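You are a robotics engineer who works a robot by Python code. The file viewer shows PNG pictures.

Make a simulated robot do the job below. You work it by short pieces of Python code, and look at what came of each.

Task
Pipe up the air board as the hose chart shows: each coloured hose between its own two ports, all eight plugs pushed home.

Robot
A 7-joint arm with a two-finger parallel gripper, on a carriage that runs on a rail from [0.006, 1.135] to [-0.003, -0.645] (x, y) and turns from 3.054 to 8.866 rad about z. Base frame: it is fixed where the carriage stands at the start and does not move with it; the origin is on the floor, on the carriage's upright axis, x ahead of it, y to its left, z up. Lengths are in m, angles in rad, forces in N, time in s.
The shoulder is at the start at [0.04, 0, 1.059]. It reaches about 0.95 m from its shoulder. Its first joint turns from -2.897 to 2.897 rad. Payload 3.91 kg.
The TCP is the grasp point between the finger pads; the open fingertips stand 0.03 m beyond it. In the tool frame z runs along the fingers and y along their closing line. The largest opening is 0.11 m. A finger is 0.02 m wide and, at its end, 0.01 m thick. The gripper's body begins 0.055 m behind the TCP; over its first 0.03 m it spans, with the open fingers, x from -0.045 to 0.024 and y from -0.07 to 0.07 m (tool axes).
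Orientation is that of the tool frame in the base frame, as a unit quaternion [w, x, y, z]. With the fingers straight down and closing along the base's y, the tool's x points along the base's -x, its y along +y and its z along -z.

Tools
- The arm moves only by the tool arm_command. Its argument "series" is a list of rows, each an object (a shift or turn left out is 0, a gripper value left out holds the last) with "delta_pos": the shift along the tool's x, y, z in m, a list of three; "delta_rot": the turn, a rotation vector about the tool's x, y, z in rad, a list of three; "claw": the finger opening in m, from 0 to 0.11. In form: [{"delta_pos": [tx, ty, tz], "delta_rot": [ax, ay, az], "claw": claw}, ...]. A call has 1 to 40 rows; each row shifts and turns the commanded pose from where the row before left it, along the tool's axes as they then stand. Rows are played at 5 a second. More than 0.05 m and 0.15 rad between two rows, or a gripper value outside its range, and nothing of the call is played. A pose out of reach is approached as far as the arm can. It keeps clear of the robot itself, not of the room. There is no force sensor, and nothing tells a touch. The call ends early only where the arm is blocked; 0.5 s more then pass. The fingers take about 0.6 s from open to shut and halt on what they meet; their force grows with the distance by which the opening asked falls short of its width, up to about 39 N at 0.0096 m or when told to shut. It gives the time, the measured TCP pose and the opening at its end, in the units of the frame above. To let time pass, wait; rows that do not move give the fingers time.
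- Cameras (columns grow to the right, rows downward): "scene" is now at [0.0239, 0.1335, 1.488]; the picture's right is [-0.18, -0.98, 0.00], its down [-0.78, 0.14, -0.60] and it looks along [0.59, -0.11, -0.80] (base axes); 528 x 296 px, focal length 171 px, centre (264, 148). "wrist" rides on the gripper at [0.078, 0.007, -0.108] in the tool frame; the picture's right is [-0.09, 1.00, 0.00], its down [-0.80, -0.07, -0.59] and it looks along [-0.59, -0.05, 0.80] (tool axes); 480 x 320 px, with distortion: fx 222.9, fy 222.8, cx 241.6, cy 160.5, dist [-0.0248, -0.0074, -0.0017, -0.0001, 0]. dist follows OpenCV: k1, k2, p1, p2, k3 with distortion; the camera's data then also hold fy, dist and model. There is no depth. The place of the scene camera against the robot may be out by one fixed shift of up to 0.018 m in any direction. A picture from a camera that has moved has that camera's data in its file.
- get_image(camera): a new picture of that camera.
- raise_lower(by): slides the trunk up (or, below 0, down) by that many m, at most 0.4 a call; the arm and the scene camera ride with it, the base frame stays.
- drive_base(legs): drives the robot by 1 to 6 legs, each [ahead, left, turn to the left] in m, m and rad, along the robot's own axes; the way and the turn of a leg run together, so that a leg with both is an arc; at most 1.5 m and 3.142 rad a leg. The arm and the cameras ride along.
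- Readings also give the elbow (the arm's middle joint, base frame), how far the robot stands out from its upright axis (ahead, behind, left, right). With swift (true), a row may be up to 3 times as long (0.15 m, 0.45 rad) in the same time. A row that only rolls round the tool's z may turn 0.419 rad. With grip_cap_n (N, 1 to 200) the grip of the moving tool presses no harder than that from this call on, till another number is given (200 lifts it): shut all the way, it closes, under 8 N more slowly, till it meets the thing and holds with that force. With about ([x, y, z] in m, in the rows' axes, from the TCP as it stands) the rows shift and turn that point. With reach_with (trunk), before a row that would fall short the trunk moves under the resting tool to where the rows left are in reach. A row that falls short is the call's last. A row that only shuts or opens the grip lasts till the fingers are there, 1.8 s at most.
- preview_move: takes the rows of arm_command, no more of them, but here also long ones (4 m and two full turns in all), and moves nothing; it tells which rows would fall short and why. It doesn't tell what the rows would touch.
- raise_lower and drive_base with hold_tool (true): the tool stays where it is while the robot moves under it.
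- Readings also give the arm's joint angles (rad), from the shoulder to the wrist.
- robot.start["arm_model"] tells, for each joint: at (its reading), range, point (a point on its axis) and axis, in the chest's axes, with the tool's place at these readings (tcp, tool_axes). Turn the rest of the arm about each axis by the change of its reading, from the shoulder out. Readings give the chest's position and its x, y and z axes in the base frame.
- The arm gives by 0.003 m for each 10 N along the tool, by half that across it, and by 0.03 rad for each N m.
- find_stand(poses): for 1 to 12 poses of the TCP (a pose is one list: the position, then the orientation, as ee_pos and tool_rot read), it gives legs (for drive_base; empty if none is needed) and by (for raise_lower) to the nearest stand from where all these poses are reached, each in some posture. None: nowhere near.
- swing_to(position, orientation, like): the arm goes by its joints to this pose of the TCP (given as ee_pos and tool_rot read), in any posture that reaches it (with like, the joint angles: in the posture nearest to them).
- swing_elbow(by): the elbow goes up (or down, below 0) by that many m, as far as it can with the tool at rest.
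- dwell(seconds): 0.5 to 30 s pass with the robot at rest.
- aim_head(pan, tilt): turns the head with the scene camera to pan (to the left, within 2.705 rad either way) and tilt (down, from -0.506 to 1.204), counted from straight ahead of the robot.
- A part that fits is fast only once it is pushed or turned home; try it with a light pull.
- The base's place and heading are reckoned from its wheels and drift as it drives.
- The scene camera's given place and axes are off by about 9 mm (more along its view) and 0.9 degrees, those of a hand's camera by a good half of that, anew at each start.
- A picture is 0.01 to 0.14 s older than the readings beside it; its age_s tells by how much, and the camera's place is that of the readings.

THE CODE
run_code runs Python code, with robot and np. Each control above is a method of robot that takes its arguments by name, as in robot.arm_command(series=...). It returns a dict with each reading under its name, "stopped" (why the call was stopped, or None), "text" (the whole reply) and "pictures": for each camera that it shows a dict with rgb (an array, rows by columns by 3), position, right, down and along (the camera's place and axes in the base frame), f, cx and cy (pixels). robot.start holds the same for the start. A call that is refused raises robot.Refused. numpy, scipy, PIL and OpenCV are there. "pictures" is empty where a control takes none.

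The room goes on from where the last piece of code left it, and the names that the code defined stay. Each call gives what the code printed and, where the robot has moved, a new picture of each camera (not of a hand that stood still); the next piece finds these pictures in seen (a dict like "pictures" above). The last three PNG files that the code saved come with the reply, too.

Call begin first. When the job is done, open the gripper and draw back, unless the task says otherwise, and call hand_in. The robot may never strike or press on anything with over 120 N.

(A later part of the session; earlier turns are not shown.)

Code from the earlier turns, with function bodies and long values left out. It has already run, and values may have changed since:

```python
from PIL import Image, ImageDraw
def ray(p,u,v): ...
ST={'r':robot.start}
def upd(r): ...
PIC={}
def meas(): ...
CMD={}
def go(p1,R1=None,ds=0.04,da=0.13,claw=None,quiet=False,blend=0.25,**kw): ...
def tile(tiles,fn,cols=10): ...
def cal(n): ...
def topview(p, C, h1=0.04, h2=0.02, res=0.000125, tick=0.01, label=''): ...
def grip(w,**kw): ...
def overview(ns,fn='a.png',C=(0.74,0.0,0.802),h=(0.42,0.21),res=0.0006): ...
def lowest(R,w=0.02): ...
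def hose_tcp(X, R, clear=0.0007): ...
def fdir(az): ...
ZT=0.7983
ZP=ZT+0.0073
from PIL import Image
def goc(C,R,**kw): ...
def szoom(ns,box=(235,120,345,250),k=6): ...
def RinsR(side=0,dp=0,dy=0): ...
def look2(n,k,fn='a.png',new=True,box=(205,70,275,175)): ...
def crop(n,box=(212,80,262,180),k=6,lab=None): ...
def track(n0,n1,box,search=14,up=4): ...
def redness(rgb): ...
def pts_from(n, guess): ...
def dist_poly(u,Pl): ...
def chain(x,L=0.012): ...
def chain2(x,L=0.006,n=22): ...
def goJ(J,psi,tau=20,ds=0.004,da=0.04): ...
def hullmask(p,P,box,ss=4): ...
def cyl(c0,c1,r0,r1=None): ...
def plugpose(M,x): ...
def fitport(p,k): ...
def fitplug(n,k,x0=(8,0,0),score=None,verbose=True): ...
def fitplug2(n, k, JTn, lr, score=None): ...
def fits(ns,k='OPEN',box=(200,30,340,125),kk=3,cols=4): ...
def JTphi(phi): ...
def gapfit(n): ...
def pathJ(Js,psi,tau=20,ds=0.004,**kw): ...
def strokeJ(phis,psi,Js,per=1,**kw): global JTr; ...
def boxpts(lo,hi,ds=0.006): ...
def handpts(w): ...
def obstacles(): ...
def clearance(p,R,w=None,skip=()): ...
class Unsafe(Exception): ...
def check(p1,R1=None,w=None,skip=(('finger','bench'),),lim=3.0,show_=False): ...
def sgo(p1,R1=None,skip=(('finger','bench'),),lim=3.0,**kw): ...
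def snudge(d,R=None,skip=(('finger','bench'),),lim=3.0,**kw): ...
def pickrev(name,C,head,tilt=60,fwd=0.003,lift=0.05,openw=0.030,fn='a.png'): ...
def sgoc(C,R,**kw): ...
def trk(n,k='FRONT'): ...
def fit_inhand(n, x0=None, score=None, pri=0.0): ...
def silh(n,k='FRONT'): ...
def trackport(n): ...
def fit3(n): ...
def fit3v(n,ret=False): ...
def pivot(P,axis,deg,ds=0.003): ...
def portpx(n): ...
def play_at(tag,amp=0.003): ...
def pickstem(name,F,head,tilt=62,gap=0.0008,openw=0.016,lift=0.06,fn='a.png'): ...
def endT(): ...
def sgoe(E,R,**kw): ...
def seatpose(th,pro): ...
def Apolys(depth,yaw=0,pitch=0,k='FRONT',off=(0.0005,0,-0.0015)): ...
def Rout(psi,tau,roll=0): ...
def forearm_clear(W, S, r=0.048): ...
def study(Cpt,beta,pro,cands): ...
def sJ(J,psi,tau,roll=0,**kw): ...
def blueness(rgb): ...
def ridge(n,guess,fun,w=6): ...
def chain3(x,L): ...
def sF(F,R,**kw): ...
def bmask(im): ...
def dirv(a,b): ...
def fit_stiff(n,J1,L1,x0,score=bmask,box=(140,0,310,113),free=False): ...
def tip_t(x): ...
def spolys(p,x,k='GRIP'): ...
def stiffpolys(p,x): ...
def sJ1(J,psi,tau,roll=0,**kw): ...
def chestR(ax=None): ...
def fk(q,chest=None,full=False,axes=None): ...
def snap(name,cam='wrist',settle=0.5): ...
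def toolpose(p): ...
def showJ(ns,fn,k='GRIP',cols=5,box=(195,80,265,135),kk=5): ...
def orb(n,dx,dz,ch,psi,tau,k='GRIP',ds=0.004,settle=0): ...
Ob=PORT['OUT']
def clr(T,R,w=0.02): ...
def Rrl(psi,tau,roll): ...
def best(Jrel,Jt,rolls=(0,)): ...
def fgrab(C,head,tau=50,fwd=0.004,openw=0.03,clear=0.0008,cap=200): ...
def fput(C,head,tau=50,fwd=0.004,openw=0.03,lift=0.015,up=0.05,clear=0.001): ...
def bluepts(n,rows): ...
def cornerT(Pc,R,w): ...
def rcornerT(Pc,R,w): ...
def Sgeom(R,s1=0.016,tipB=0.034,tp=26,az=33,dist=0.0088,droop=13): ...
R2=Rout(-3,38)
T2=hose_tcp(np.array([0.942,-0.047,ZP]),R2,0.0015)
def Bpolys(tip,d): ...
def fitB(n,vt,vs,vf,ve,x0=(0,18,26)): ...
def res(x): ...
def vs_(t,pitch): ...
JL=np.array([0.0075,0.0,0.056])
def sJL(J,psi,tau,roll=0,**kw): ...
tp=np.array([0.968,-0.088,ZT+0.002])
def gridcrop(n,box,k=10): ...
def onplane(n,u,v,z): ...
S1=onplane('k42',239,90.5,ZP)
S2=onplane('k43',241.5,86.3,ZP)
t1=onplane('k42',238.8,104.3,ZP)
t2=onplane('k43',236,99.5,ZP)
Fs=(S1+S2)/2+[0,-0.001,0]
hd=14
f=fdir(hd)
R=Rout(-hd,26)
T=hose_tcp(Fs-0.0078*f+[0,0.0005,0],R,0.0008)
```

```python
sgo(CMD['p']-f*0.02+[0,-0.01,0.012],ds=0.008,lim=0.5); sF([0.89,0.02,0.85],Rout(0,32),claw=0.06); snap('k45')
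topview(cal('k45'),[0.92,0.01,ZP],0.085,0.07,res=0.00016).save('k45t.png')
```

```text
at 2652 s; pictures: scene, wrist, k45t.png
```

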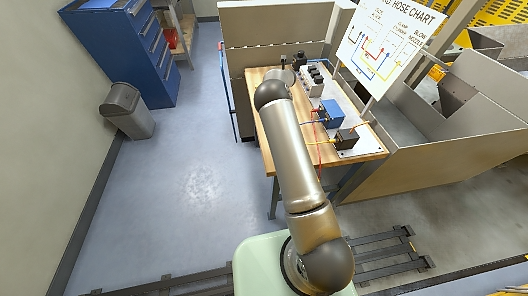

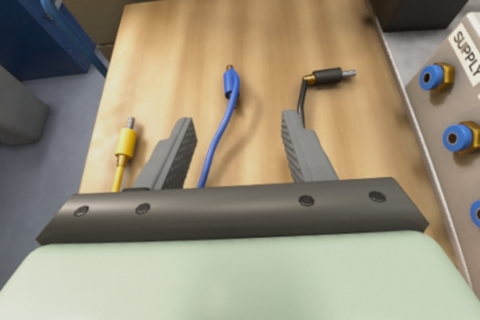

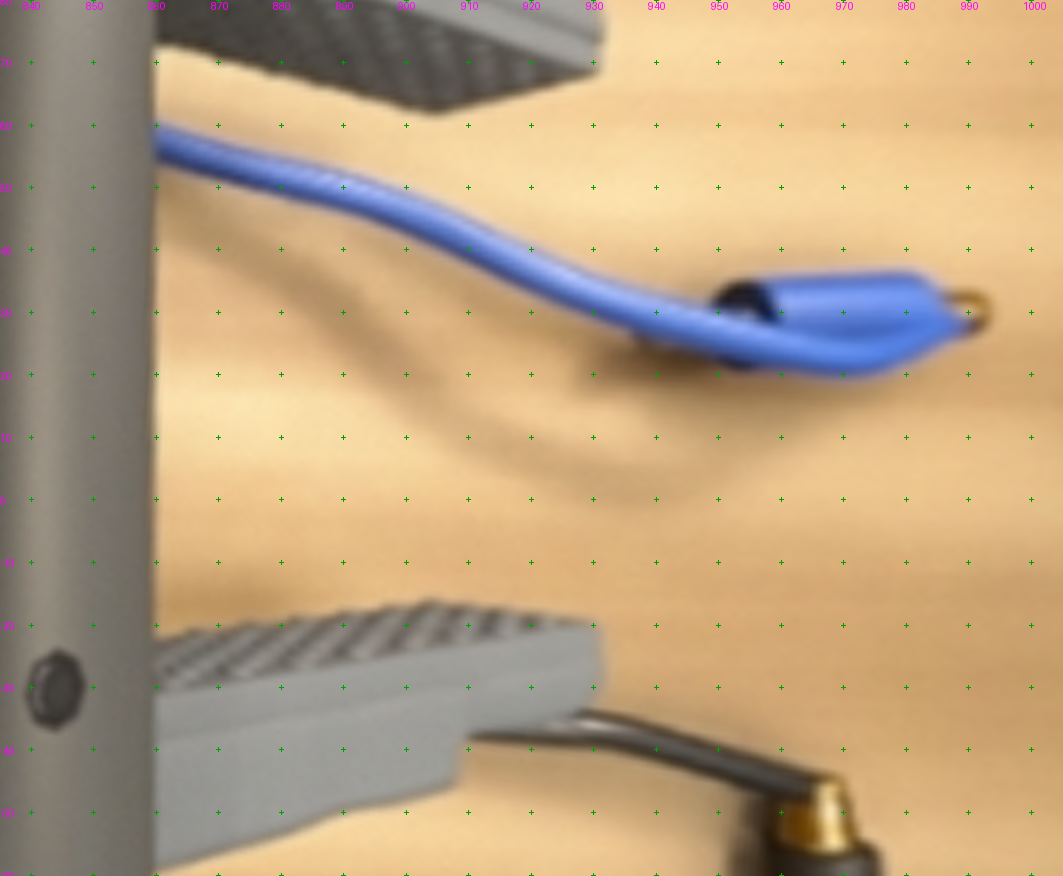

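```python
Fs=np.array([0.954,0.027,ZP]); hd=-5; f=fdir(hd); R=Rout(-hd,27)
T=hose_tcp(Fs-0.0082*f,R,0.0008)
sgo(T-f*0.004+[0,0,0.03],R,ds=0.012,claw=0.05,lim=1); sgo(T-f*0.003+[0,0,0.004],R,ds=0.006,lim=1); sgo(T,R,ds=0.002,lim=0.5); snap('k46a'); print(meas()[0]+meas()[1]@np.array([-0.01,0,0.03]))
grip(0.0,grip_cap_n=6); snap('k46b'); print(ST['r']['grip_width'])
tile([crop(n,(195,65,285,190),k=6) for n in ['k46a','k46b']],'k46.png',2)
```

```text
[0.9455 0.0284 0.8003]
0.0056
at 2660 s; pictures: scene, wrist, k46.png
```

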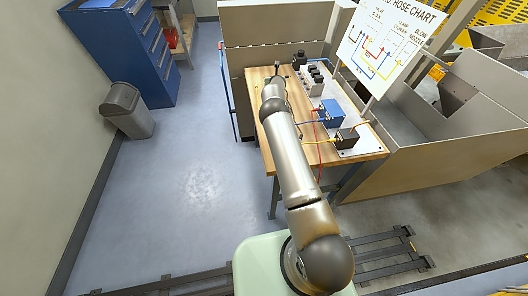

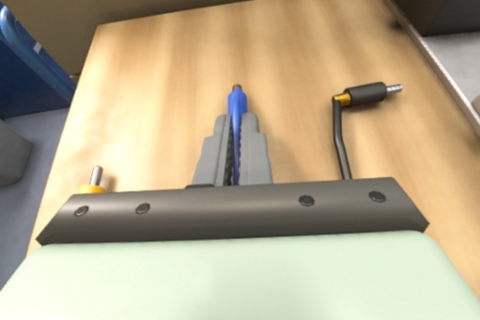

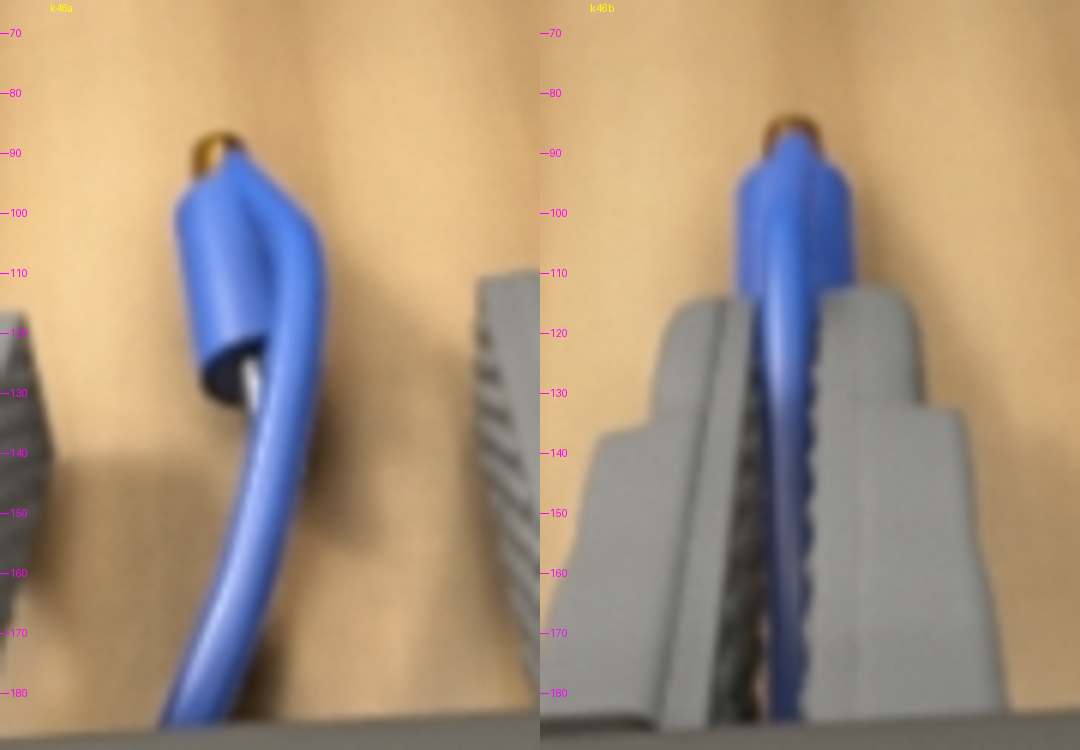

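```python
sgo(CMD['p']+[0,0,0.022],ds=0.008,lim=0.5)
R=Rout(2,26); T=hose_tcp(np.array([0.917,-0.0361,ZP]),R,0.0010)
sgo(T+[0.0045,0,0.022],R,ds=0.012); snap('k47a'); sgo(T+[0.0045,0,0.0125],R,ds=0.004);  sgo(T+[0.0045,0,0.0088],R,ds=0.002); snap('k47b')
print(meas()[0]+meas()[1]@np.array([-0.01,0,0.03]))
tile([crop(n,(195,65,295,190),k=6) for n in ['k47a','k47b']],'k47.png',2)
topview(cal('k47b'),[0.945,-0.04,ZP],0.04,0.025,res=0.0001,tick=0.005).save('k47t.png')
```

```text
[ 0.9219 -0.0367  0.8072]
at 2665 s; pictures: scene, wrist, k47.png, k47t.png
```

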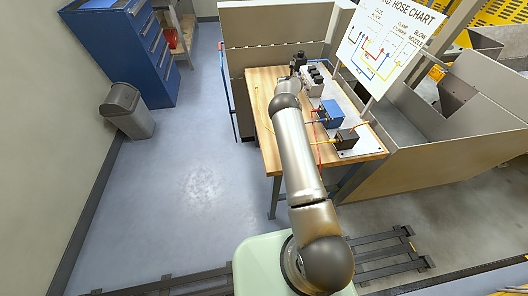

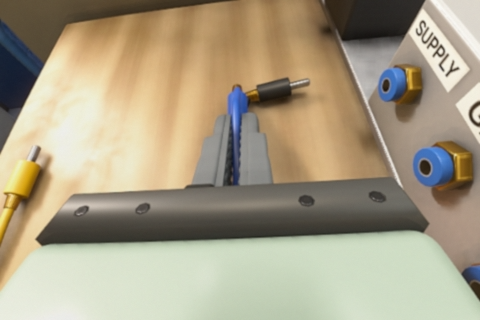

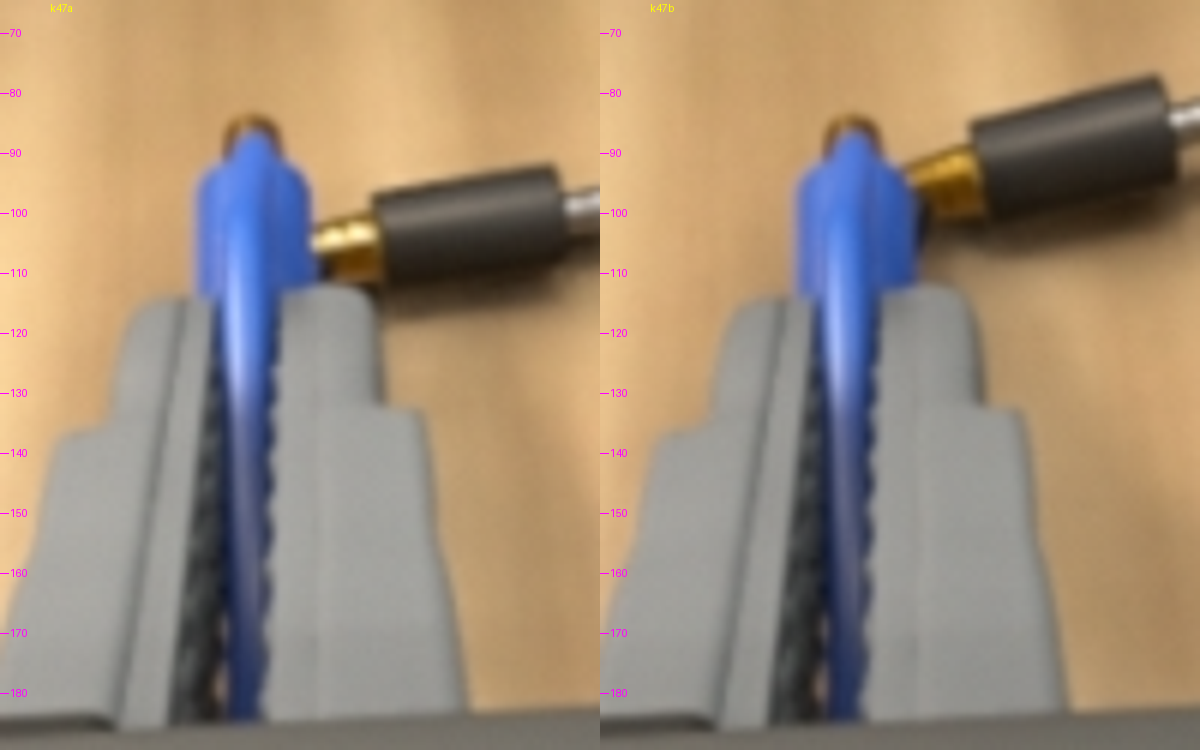

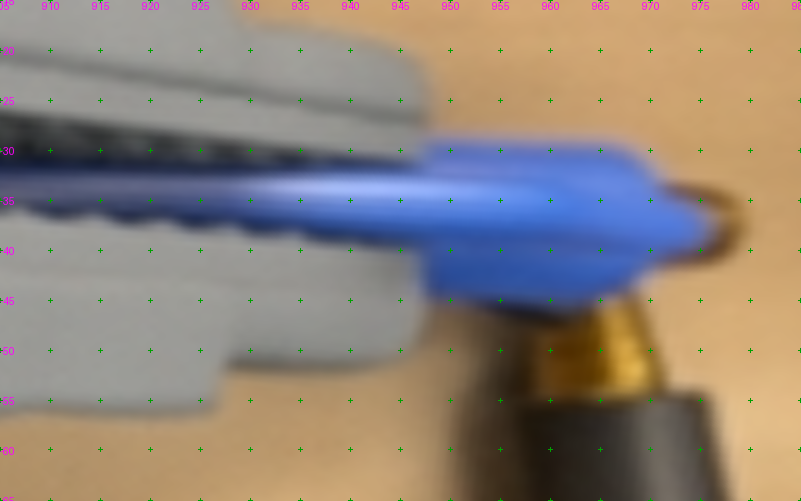

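```python
grip(0.0076,grip_cap_n=200); snap('k48a',settle=0); print(ST['r']['grip_width'])
for k_,(dx,dz) in enumerate([(0.0028,0.0058),(0.0012,0.0028),(0,0.0003)]):
    go(T+[dx,0,dz],R,ds=0.002,quiet=True); c=meas()[0]+meas()[1]@np.array([-0.01,0,0.03]); print(c, round((c[2]-ZT-0.001-dz)*1000,1))
    if c[2]-ZT-0.001-dz>0.002: break
snap('k48b',settle=0)
tile([crop(n,(195,65,295,190),k=6) for n in ['k48a','k48b']],'k48.png',2)
```

```text
0.0075
[ 0.9198 -0.0359  0.8054] 0.3
[ 0.9184 -0.0357  0.8047] 2.6
at 2667 s; pictures: scene, wrist, k48.png
```

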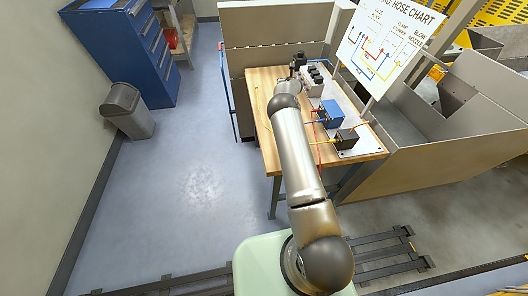

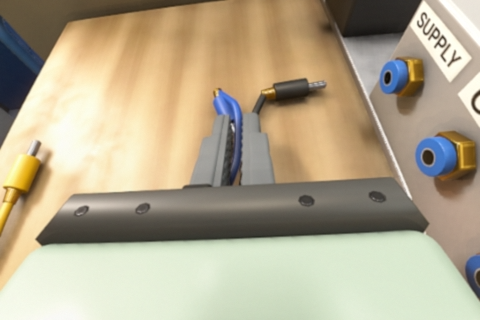

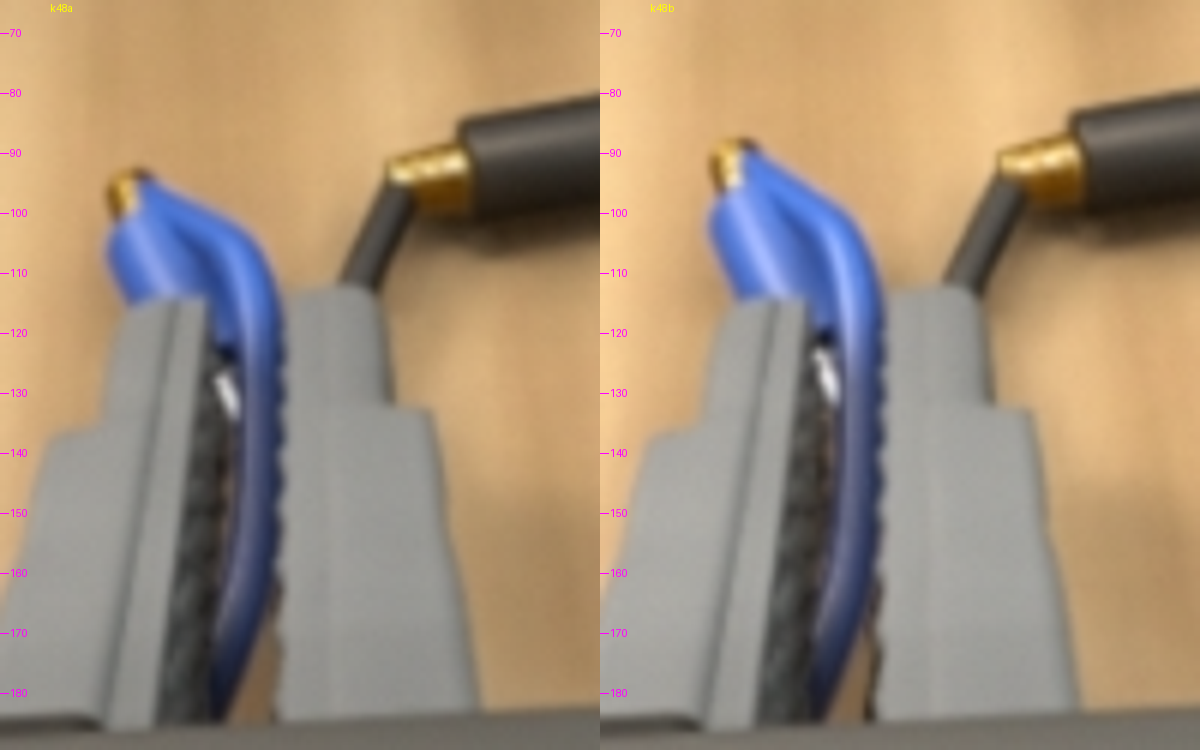

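```python
pm,Rm=meas(); go(pm+[0,0,0.002],R,ds=0.003,quiet=True)
T=hose_tcp(np.array([0.9165,-0.0395,ZP]),R,0.0030)
go(T+[0,0,0.005],R,ds=0.003,claw=0.018,quiet=True); go(T,R,ds=0.002,quiet=True); snap('k49a'); print(meas()[0]+meas()[1]@np.array([-0.01,0,0.03]),ST['r']['grip_width'])
crop('k49a',(195,65,295,190),k=7).save('k49.png')
topview(cal('k49a'),[0.935,-0.035,ZP],0.045,0.025,res=0.0001,tick=0.005).save('k49t.png')
```

```text
go err mm [0.7 2.5 3.2] deg [ 0.12 -0.26  0.36]
[ 0.9174 -0.0374  0.8052] 0.0182
at 2670 s; pictures: scene, wrist, k49.png, k49t.png
```

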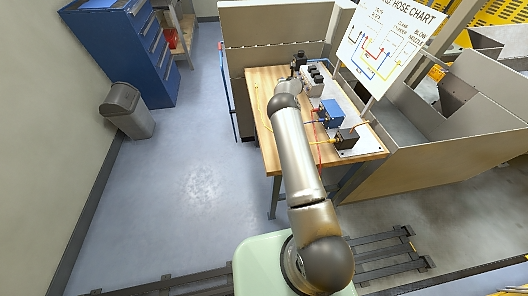

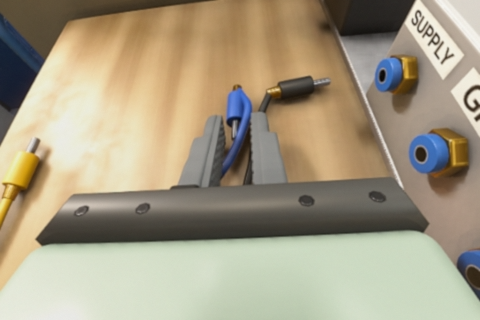

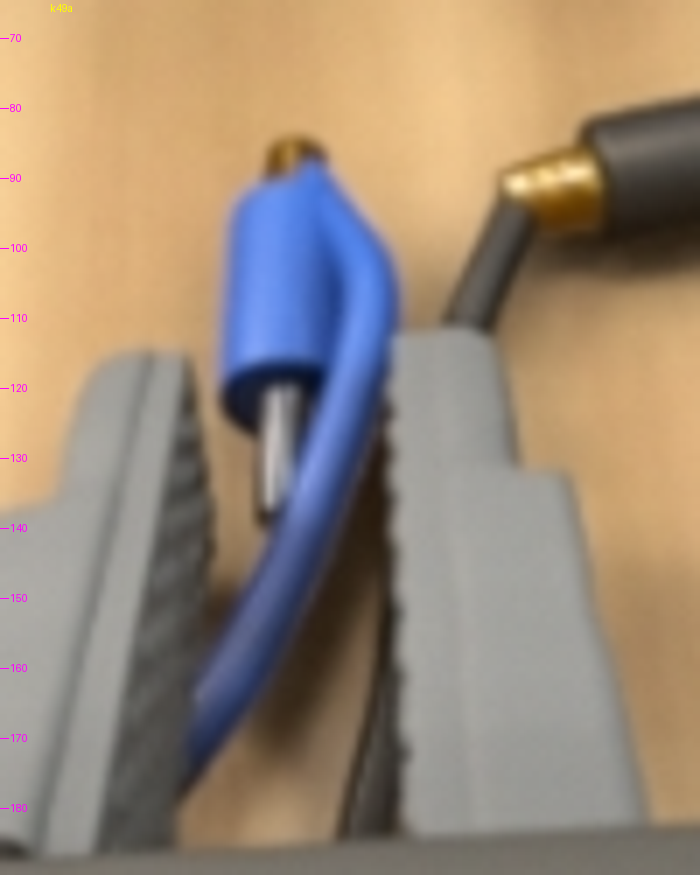

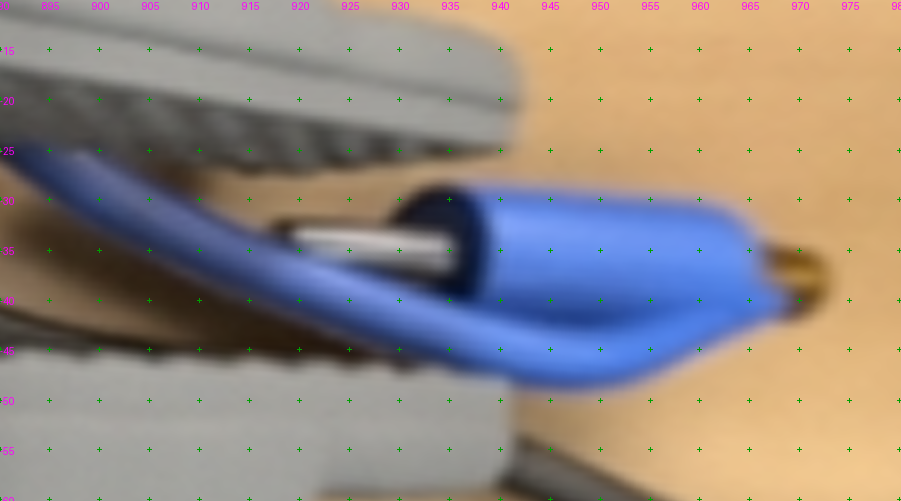

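```python
pm,Rm=meas(); go(pm+[0,0,0.006],R,ds=0.003,quiet=True); grip(0.03); go(pm+[-0.01,0,0.04],R,ds=0.01,quiet=True)
def best2(Jrel,Jt,rolls,lim=2.0):
    out=[]
    for roll in rolls:
        cand=[]
        for psi in np.arange(-4,16,1.):
            for tau in np.arange(-2,16,1.):
                R=Rout(psi,tau,roll); cand.append((-(R@(Jt+[0,0,0.205]))[0],psi,tau))
        for v,psi,tau in sorted(cand):
            R=Rout(psi,tau,roll); T=Ob+np.array(Jrel)/1000-R@Jt; c=clr(T,R,0.005)
            if c[0]>=lim: out.append((roll,psi,tau,'Wx',round(float(Ob[0]+v),4),c,(T-0.205*R[:,2]).round(3))); break
    return out
for Jt in (np.array([0.0035,0,0.0632]),np.array([-0.006,0,0.0645])):
    for Jrel in [(0,-4,59),(0,48,-15),(0,41,0)]:
        print(Jt,Jrel); [print('  ',b) for b in best2(Jrel,Jt,(0,-30,-60))]
```

```text
[0.0035 0.     0.0632] (0, -4, 59)
   (0, np.float64(10.0), np.float64(1.0), 'Wx', 0.787, (3.7, 'body', 'cSUPPLY'), array([ 0.787, -0.082,  0.911]))
   (-30, np.float64(5.0), np.float64(8.0), 'Wx', 0.786, (2.6, 'body', 'valve'), array([ 0.786, -0.107,  0.944]))
   (-60, np.float64(3.0), np.float64(9.0), 'Wx', 0.7862, (2.3, 'body', 'valve'), array([ 0.786, -0.117,  0.95 ]))
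[0.0035 0.     0.0632] (0, 48, -15)
   (0, np.float64(7.0), np.float64(6.0), 'Wx', 0.786, (2.0, 'body', 'bench'), array([ 0.786, -0.044,  0.861]))
   (-30, np.float64(5.0), np.float64(12.0), 'Wx', 0.789, (2.8, 'body', 'cSUPPLY'), array([ 0.789, -0.055,  0.889]))
   (-60, np.float64(5.0), np.float64(13.0), 'Wx', 0.7901, (2.1, 'body', 'bench'), array([ 0.79 , -0.056,  0.895]))
[0.0035 0.     0.0632] (0, 41, 0)
   (0, np.float64(10.0), np.float64(1.0), 'Wx', 0.787, (2.2, 'body', 'cSUPPLY'), array([ 0.787, -0.037,  0.852]))
   (-30, np.float64(6.0), np.float64(6.0), 'Wx', 0.7854, (2.5, 'body', 'cSUPPLY'), array([ 0.785, -0.057,  0.876]))
   (-60, np.float64(8.0), np.float64(7.0), 'Wx', 0.7869, (3.1, 'body', 'cSUPPLY'), array([ 0.787, -0.049,  0.882]))
[-0.006   0.      0.0645] (0, -4, 59)
   (0, np.float64(0.0), np.float64(7.0), 'Wx', 0.7844, (3.1, 'wrist', 'sol'), array([ 0.784, -0.128,  0.949]))
   (-30, np.float64(3.0), np.float64(4.0), 'Wx', 0.7832, (2.1, 'body', 'sol'), array([ 0.783, -0.111,  0.934]))
   (-60, np.float64(0.0), np.float64(7.0), 'Wx', 0.784, (2.5, 'body', 'sol'), array([ 0.784, -0.123,  0.946]))
[-0.006   0.      0.0645] (0, 48, -15)
   (0, np.float64(7.0), np.float64(2.0), 'Wx', 0.784, (2.7, 'body', 'cSUPPLY'), array([ 0.784, -0.043,  0.852]))
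   (-30, np.float64(3.0), np.float64(8.0), 'Wx', 0.7855, (3.2, 'body', 'cSUPPLY'), array([ 0.785, -0.059,  0.879]))
   (-60, np.float64(0.0), np.float64(11.0), 'Wx', 0.7871, (2.0, 'body', 'cSUPPLY'), array([ 0.787, -0.071,  0.891]))
[-0.006   0.      0.0645] (0, 41, 0)
   (0, np.float64(10.0), np.float64(-1.0), 'Wx', 0.7857, (2.4, 'body', 'cSUPPLY'), array([ 0.786, -0.036,  0.852]))
   (-30, np.float64(4.0), np.float64(2.0), 'Wx', 0.7828, (2.8, 'body', 'cSUPPLY'), array([ 0.783, -0.061,  0.866]))
   (-60, np.float64(4.0), np.float64(5.0), 'Wx', 0.7839, (3.7, 'body', 'cSUPPLY'), array([ 0.784, -0.059,  0.878]))
at 2673 s; pictures: scene, wrist
```

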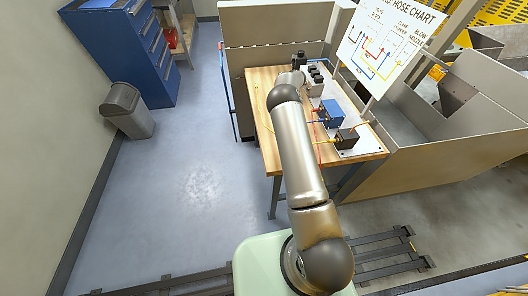

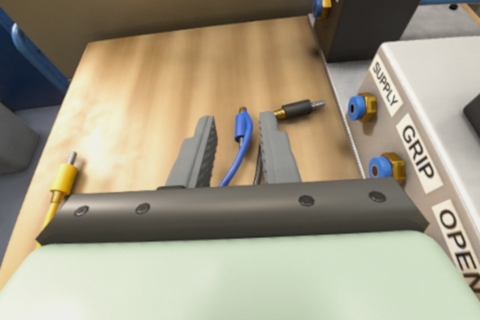

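```python
sF([0.875,-0.04,0.835],Rout(0,30),claw=0.06); snap('k50')
topview(cal('k50'),[0.925,-0.045,ZP-0.001],0.06,0.035,res=0.0001,tick=0.005).save('k50t.png')
```

```text
at 2674 s; pictures: scene, wrist, k50t.png
```

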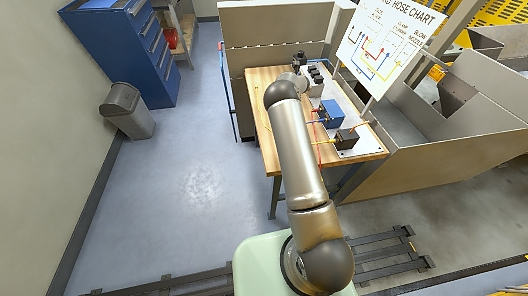

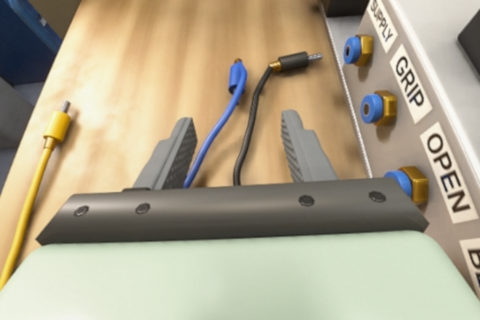

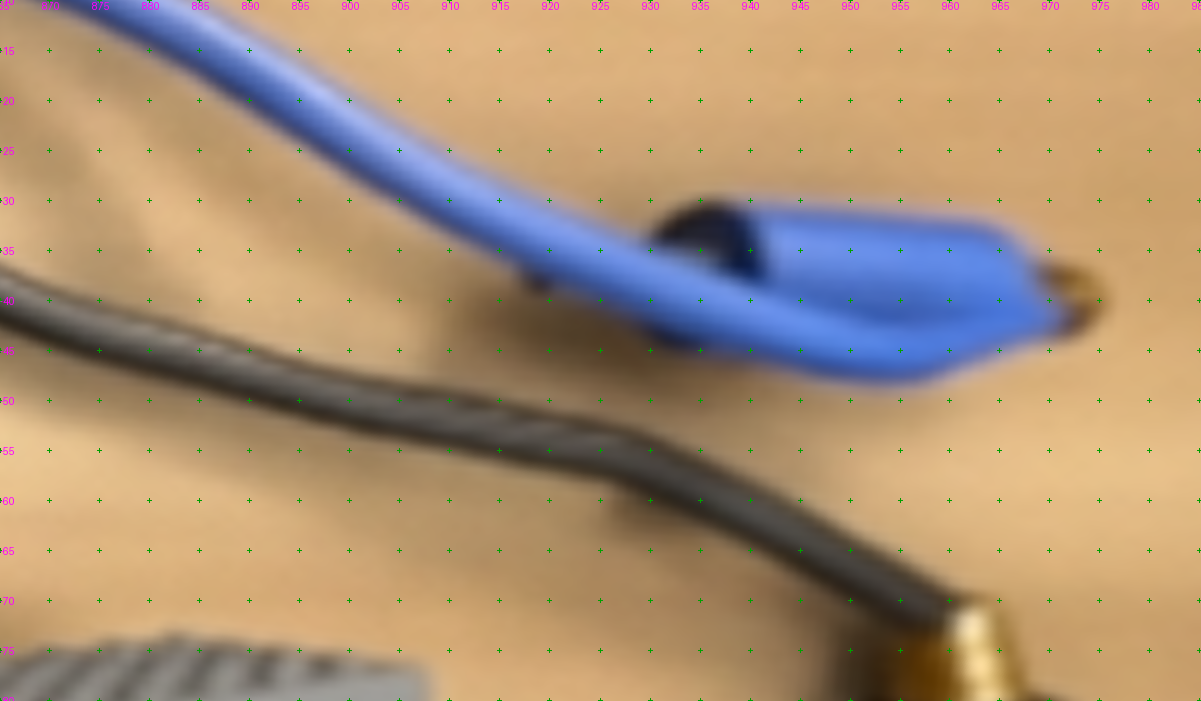

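```python
R=Rout(12,28); T=hose_tcp(np.array([0.884,-0.0478,ZP]),R,0.0010)
sgo(T+[0,0,0.018],R,ds=0.012,claw=0.013,lim=1); sgo(T+[0,0,0.004],R,ds=0.005,lim=1); sgo(T,R,ds=0.002,lim=0.5); grip(0.0,grip_cap_n=20); print(ST['r']['grip_width'])
R2=Rout(6,28); T2=hose_tcp(np.array([0.8975,-0.0490,ZP]),R2,0.0015); sgo(T2,R2,ds=0.003,da=0.03,lim=0.5); grip(0.011)
sgo(T2+[-0.012,-0.002,0.02],R2,ds=0.006,lim=0.5); sF([0.885,-0.04,0.835],Rout(0,30),claw=0.06); snap('k51')
topview(cal('k51'),[0.935,-0.045,ZP-0.001],0.05,0.03,res=0.0001,tick=0.005).save('k51t.png')
```

```text
0.0051
STOPPED: stopped in row 4: the arm was blocked; the commanded pose is now the measured one
time_s: 2679.1
ee_pos: [0.867, -0.0442, 0.8226]
tool_rot: [0.043, 0.854, -0.072, 0.513]
grip_width: 0.005
joint angles: [-0.134, 1.187, -0.689, 1.148, 2.307, 0.367, 1.377]
elbow: [0.4054, 0.1461, 1.0754]
joints allow a turn about the tool's z of: [2.618, -5.585]
trunk travel left (down, up): [-0.405, 0.185]
robot x, y, heading: [0.0011, 0.1165, 0.018]
stands out: [0.897, 0.209, 1.233, 0.971]
chest position: [0.0006, 0.1145, 0.9598]
chest axes: [[0.9999, 0.0136, 0.0004], [-0.0136, 0.9999, -0.0001], [-0.0004, 0.0, 1.0]]
head pan, tilt: [-0.213, 0.946]
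stopped in row 4: the arm was blocked; the commanded pose is now the measured one
go err mm [-8.3  2.8  0.2] deg [-0.02  0.01 -3.56]
Traceback (most recent call last):
  File "code315", line 3, in <module>
    R2=Rout(6,28); T2=hose_tcp(np.array([0.8975,-0.0490,ZP]),R2,0.0015); sgo(T2,R2,ds=0.003,da=0.03,lim=0.5); grip(0.011)
                                                                         ~~~^^^^^^^^^^^^^^^^^^^^^^^^^^^^^^^^
  File "code210", line 45, in sgo
    if not go(p1,R1,**kw): raise Unsafe('move stopped')
                           ^^^^^^^^^^^^^^^^^^^^^^^^^^^^
Unsafe: move stopped
at 2679 s; pictures: scene, wrist
```

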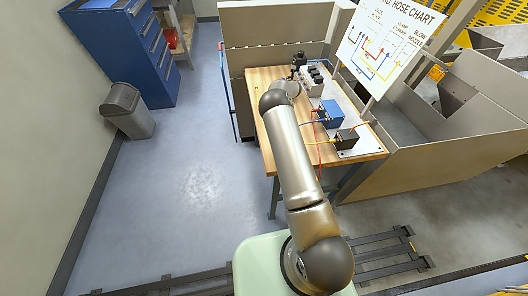

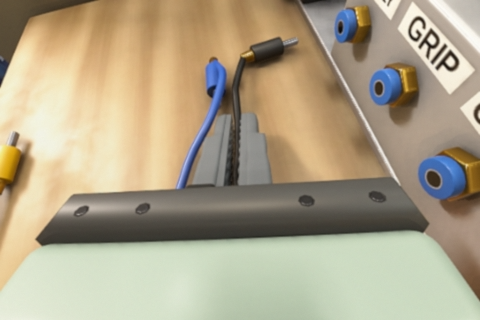

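```python
grip(0.012); sgo(CMD['p']+[0,-0.002,0.02],ds=0.006,lim=0.3); sF([0.885,-0.04,0.835],Rout(0,30),claw=0.06); snap('k51')
sF([0.80,-0.02,0.90],Rout(0,50),ds=0.02,claw=0.09); snap('k52'); sF([0.68,0.0,0.95],Rout(0,55),ds=0.03); snap('k53')
overview(['k51','k52','k53'],'k53o.png'); print(ST['r']['joint angles'])
topview(cal('k51'),[0.935,-0.045,ZP-0.001],0.05,0.03,res=0.0001,tick=0.005).save('k51t.png')
```

```text
go err mm [-3.3 -2.7  0. ] deg [-0.2   0.01 -0.  ]
[-0.459, 0.609, -0.986, 1.684, 1.103, 0.73, 2.14]
at 2686 s; pictures: scene, wrist, k53o.png, k51t.png
```

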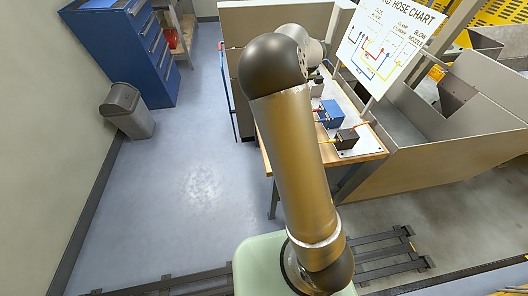

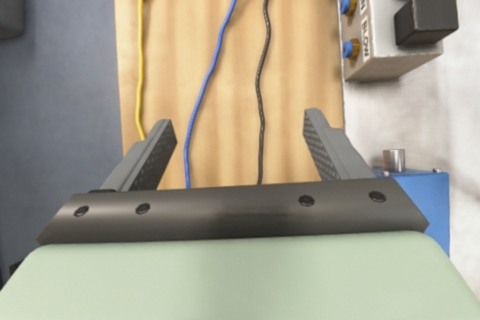

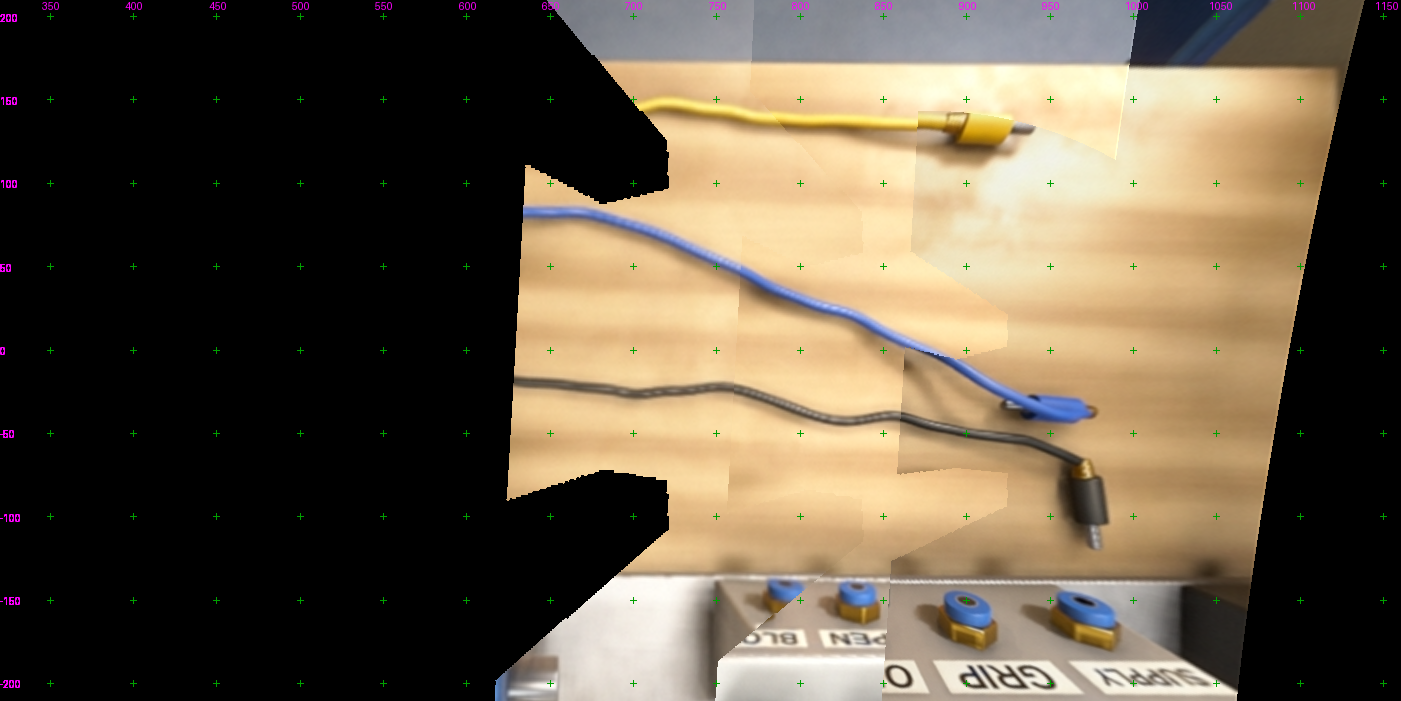

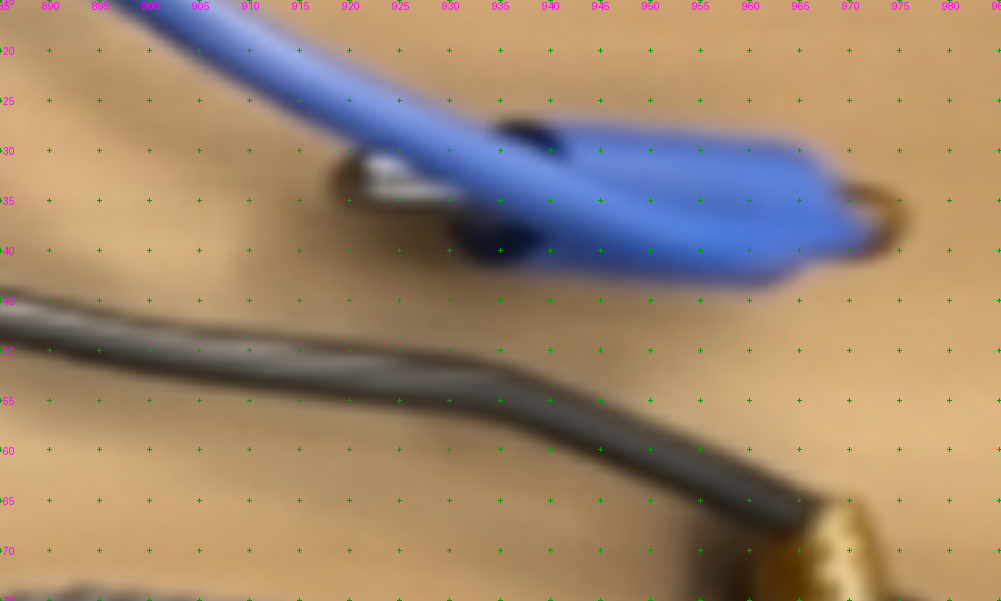

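```python
hd=-16; f=fdir(hd); nl=fdir(hd+90); R=Rout(-hd,27)
J1w=np.array([0.9345,-0.054,ZP]); Cn=J1w-0.0132*f+nl*(0.0075-0.0013); T=hose_tcp(Cn,R,0.0016)
q=ST['r']['joint angles']; sF([0.85,-0.02,0.86],R,ds=0.03,claw=0.046)
sgo(T+[0,0,0.028],R,ds=0.015); sgo(T+[0,0,0.005],R,ds=0.006,lim=1); sgo(T,R,ds=0.002,lim=0.5); snap('k54a'); print(meas()[0]+meas()[1]@np.array([-0.01,0,0.03]),Cn,ST['r']['joint angles'])
go(T,R,claw=0.030,quiet=True); go(T,R,claw=0.021,quiet=True); snap('k54b')
tile([crop(n,(195,65,295,190),k=6) for n in ['k54a','k54b']],'k54.png',2)
topview(cal('k54b'),[0.94,-0.048,ZP-0.001],0.04,0.028,res=0.0001,tick=0.005).save('k54t.png')
```

```text
[ 0.9239 -0.0435  0.8004] [ 0.9235 -0.0444  0.8056] [-0.094, 1.257, -0.611, 0.934, 2.14, 0.138, 1.587]
at 2695 s; pictures: scene, wrist, k54.png, k54t.png
```

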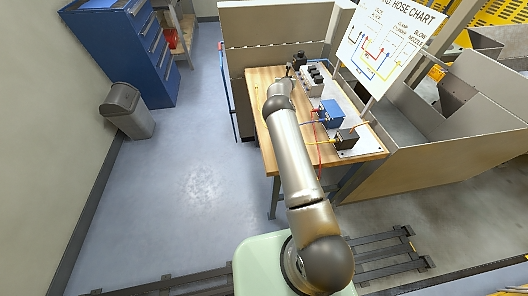

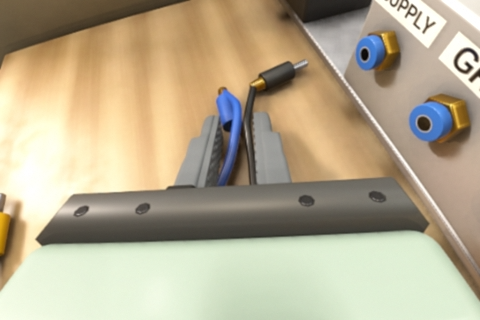

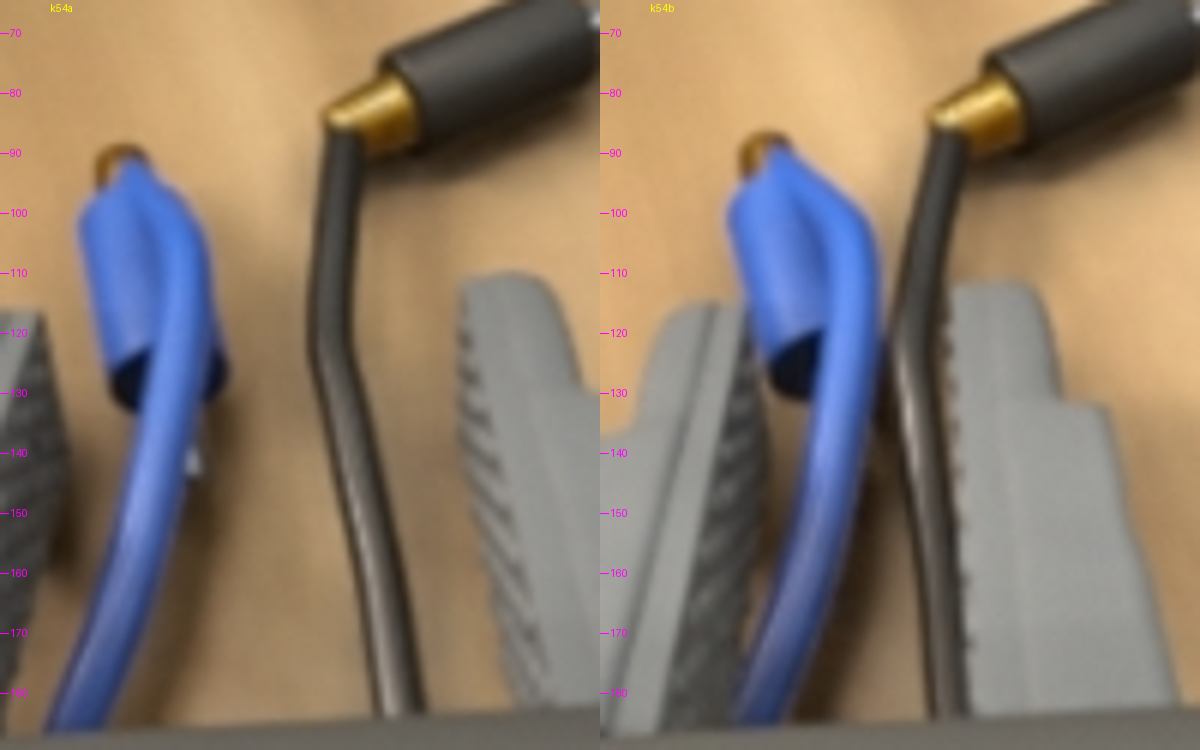

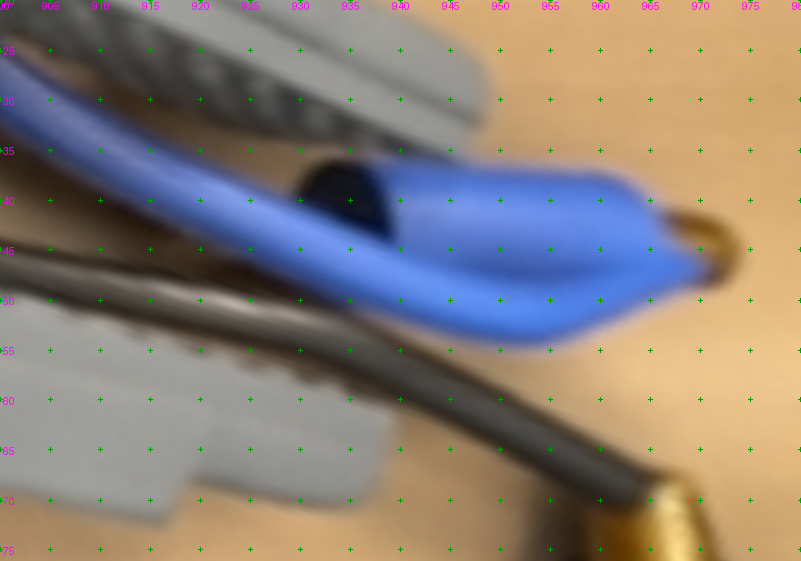

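```python
ns=[]
for c in (4,12,20):
    grip(0.0,grip_cap_n=c); n='k55_%d'%c; snap(n); ns.append(n); print(c,ST['r']['grip_width'])
tile([crop(n,(205,65,285,165),k=7) for n in ns],'k55.png',3)
```

```text
4 0.0135
12 0.0114
20 0.0056
at 2700 s; pictures: scene, wrist, k55.png
```

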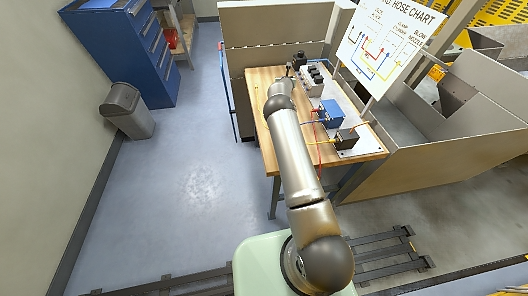

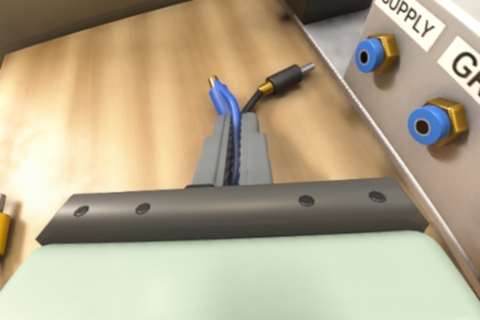

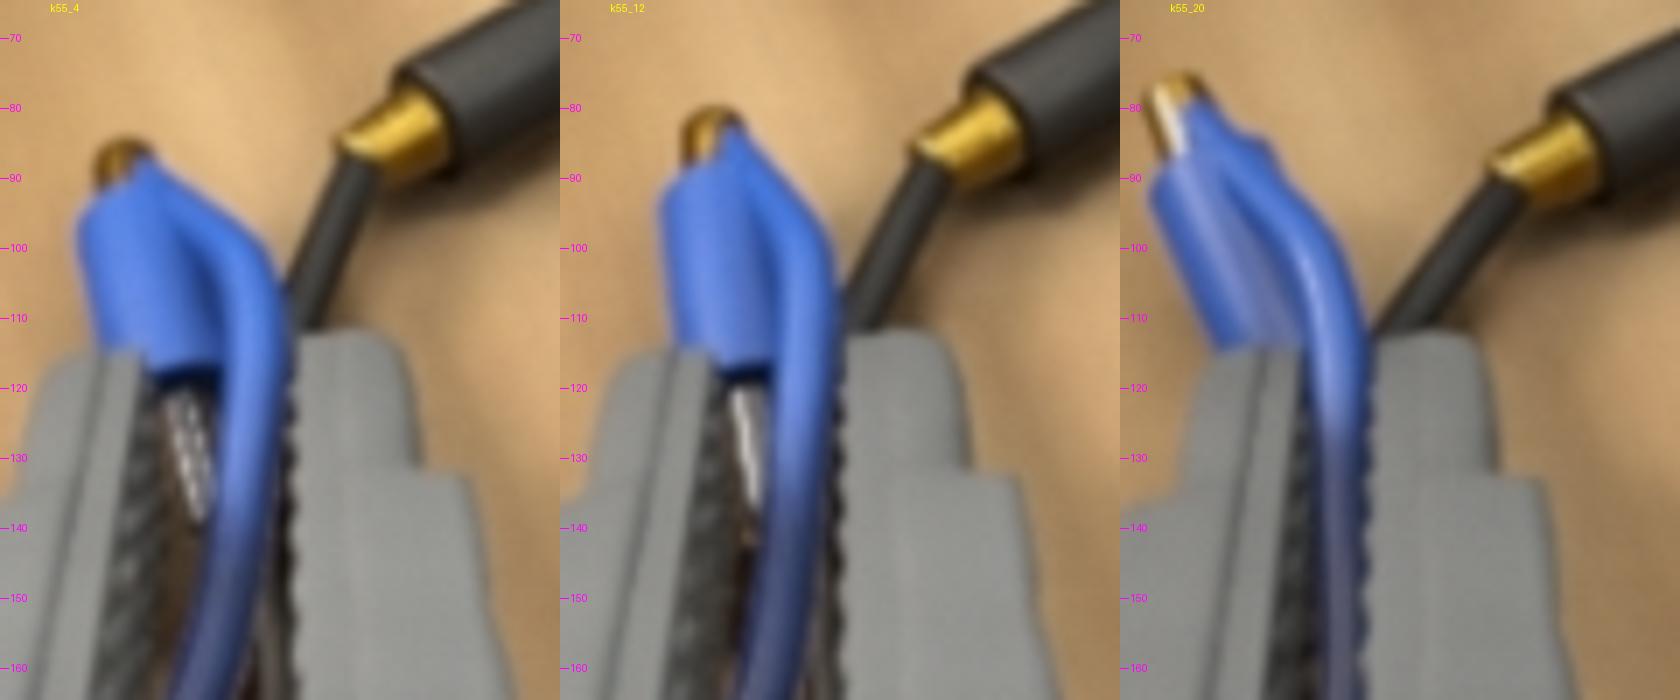

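```python
grip(0.0,grip_cap_n=5); grip(0.022,grip_cap_n=3); snap('k56')
crop('k56',(185,55,305,190),k=7).save('k56.png')
topview(cal('k56'),[0.94,-0.042,ZP-0.001],0.04,0.035,res=0.0001,tick=0.005).save('k56t.png')
```

```text
at 2702 s; pictures: scene, wrist, k56.png, k56t.png
```

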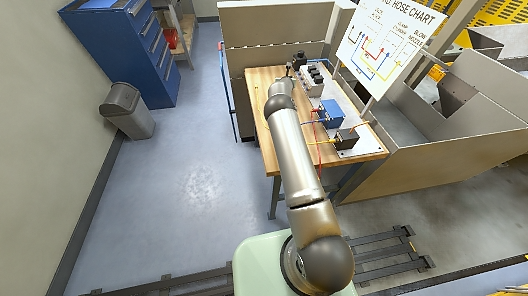

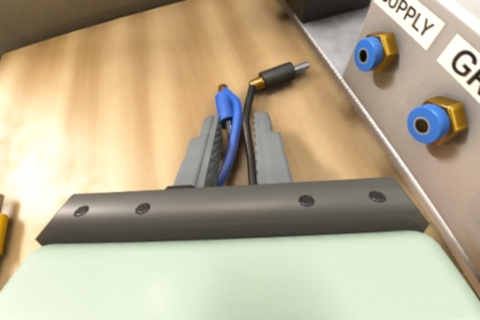

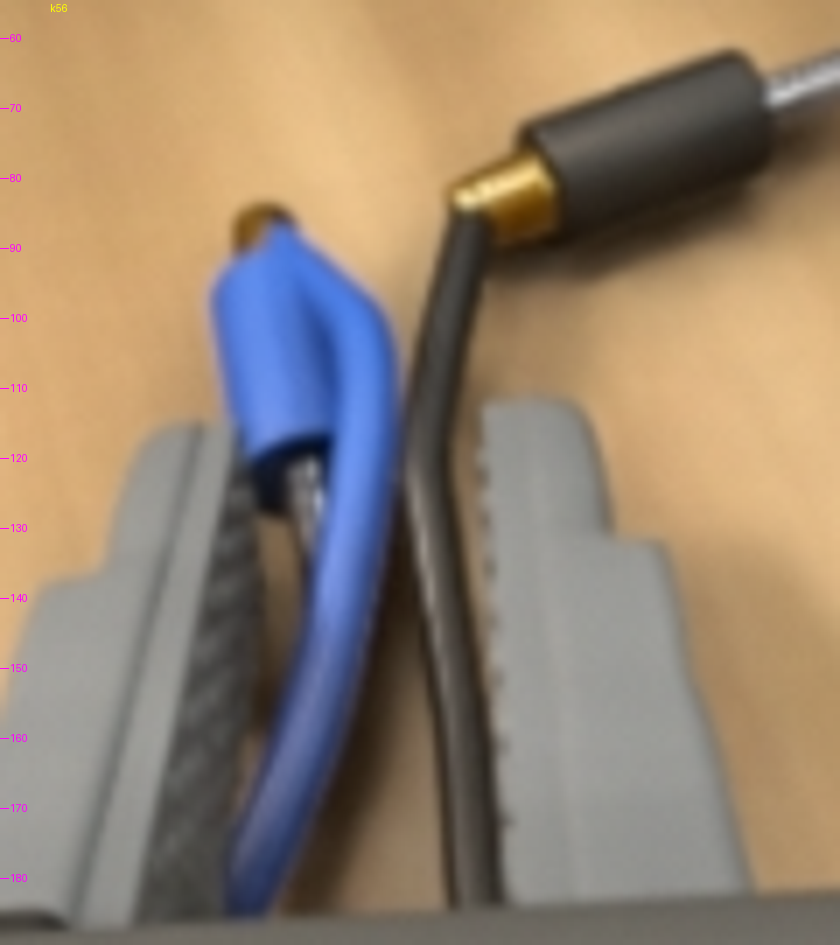

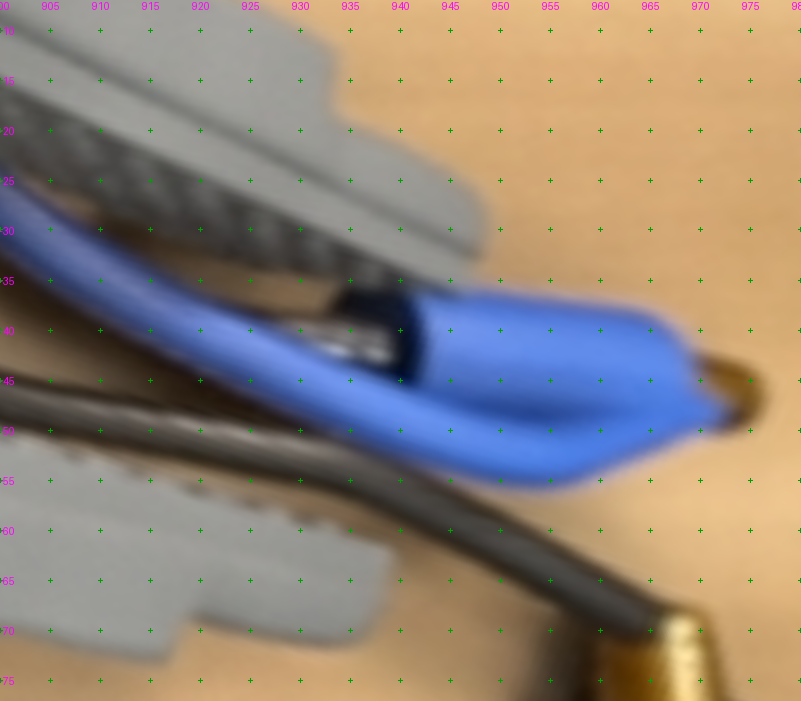

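```python
sgo(CMD['p']+[0,0,0.001],ds=0.003,claw=0.03,lim=0.3); sgo(CMD['p']+[-0.01,0,0.03],ds=0.008,lim=0.3)
R=Rout(11,32); T=hose_tcp(np.array([0.886,-0.0455,ZP]),R,0.0016)
sgo(T+[0,0,0.03],R,ds=0.012,claw=0.014); sgo(T+[0,0,0.005],R,ds=0.006,lim=1); sgo(T,R,ds=0.002,lim=0.5); snap('k57a'); grip(0.0,grip_cap_n=20); print(ST['r']['grip_width'])
go(T+[0,0,0.002],R,ds=0.002,quiet=True)
R2=Rout(15,32); T2=hose_tcp(np.array([0.888,-0.0525,ZP]),R2,0.003); sgo(T2,R2,ds=0.003,da=0.03,lim=0.5); grip(0.013)
sgo(T2+[-0.008,-0.001,0.025],R2,ds=0.006,lim=0.5); sF([0.89,-0.04,0.84],Rout(5,32),claw=0.06); snap('k57')
topview(cal('k57'),[0.935,-0.055,ZP-0.001],0.055,0.035,res=0.0001,tick=0.005).save('k57t.png')
```

```text
0.0048
at 2714 s; pictures: scene, wrist, k57t.png
```

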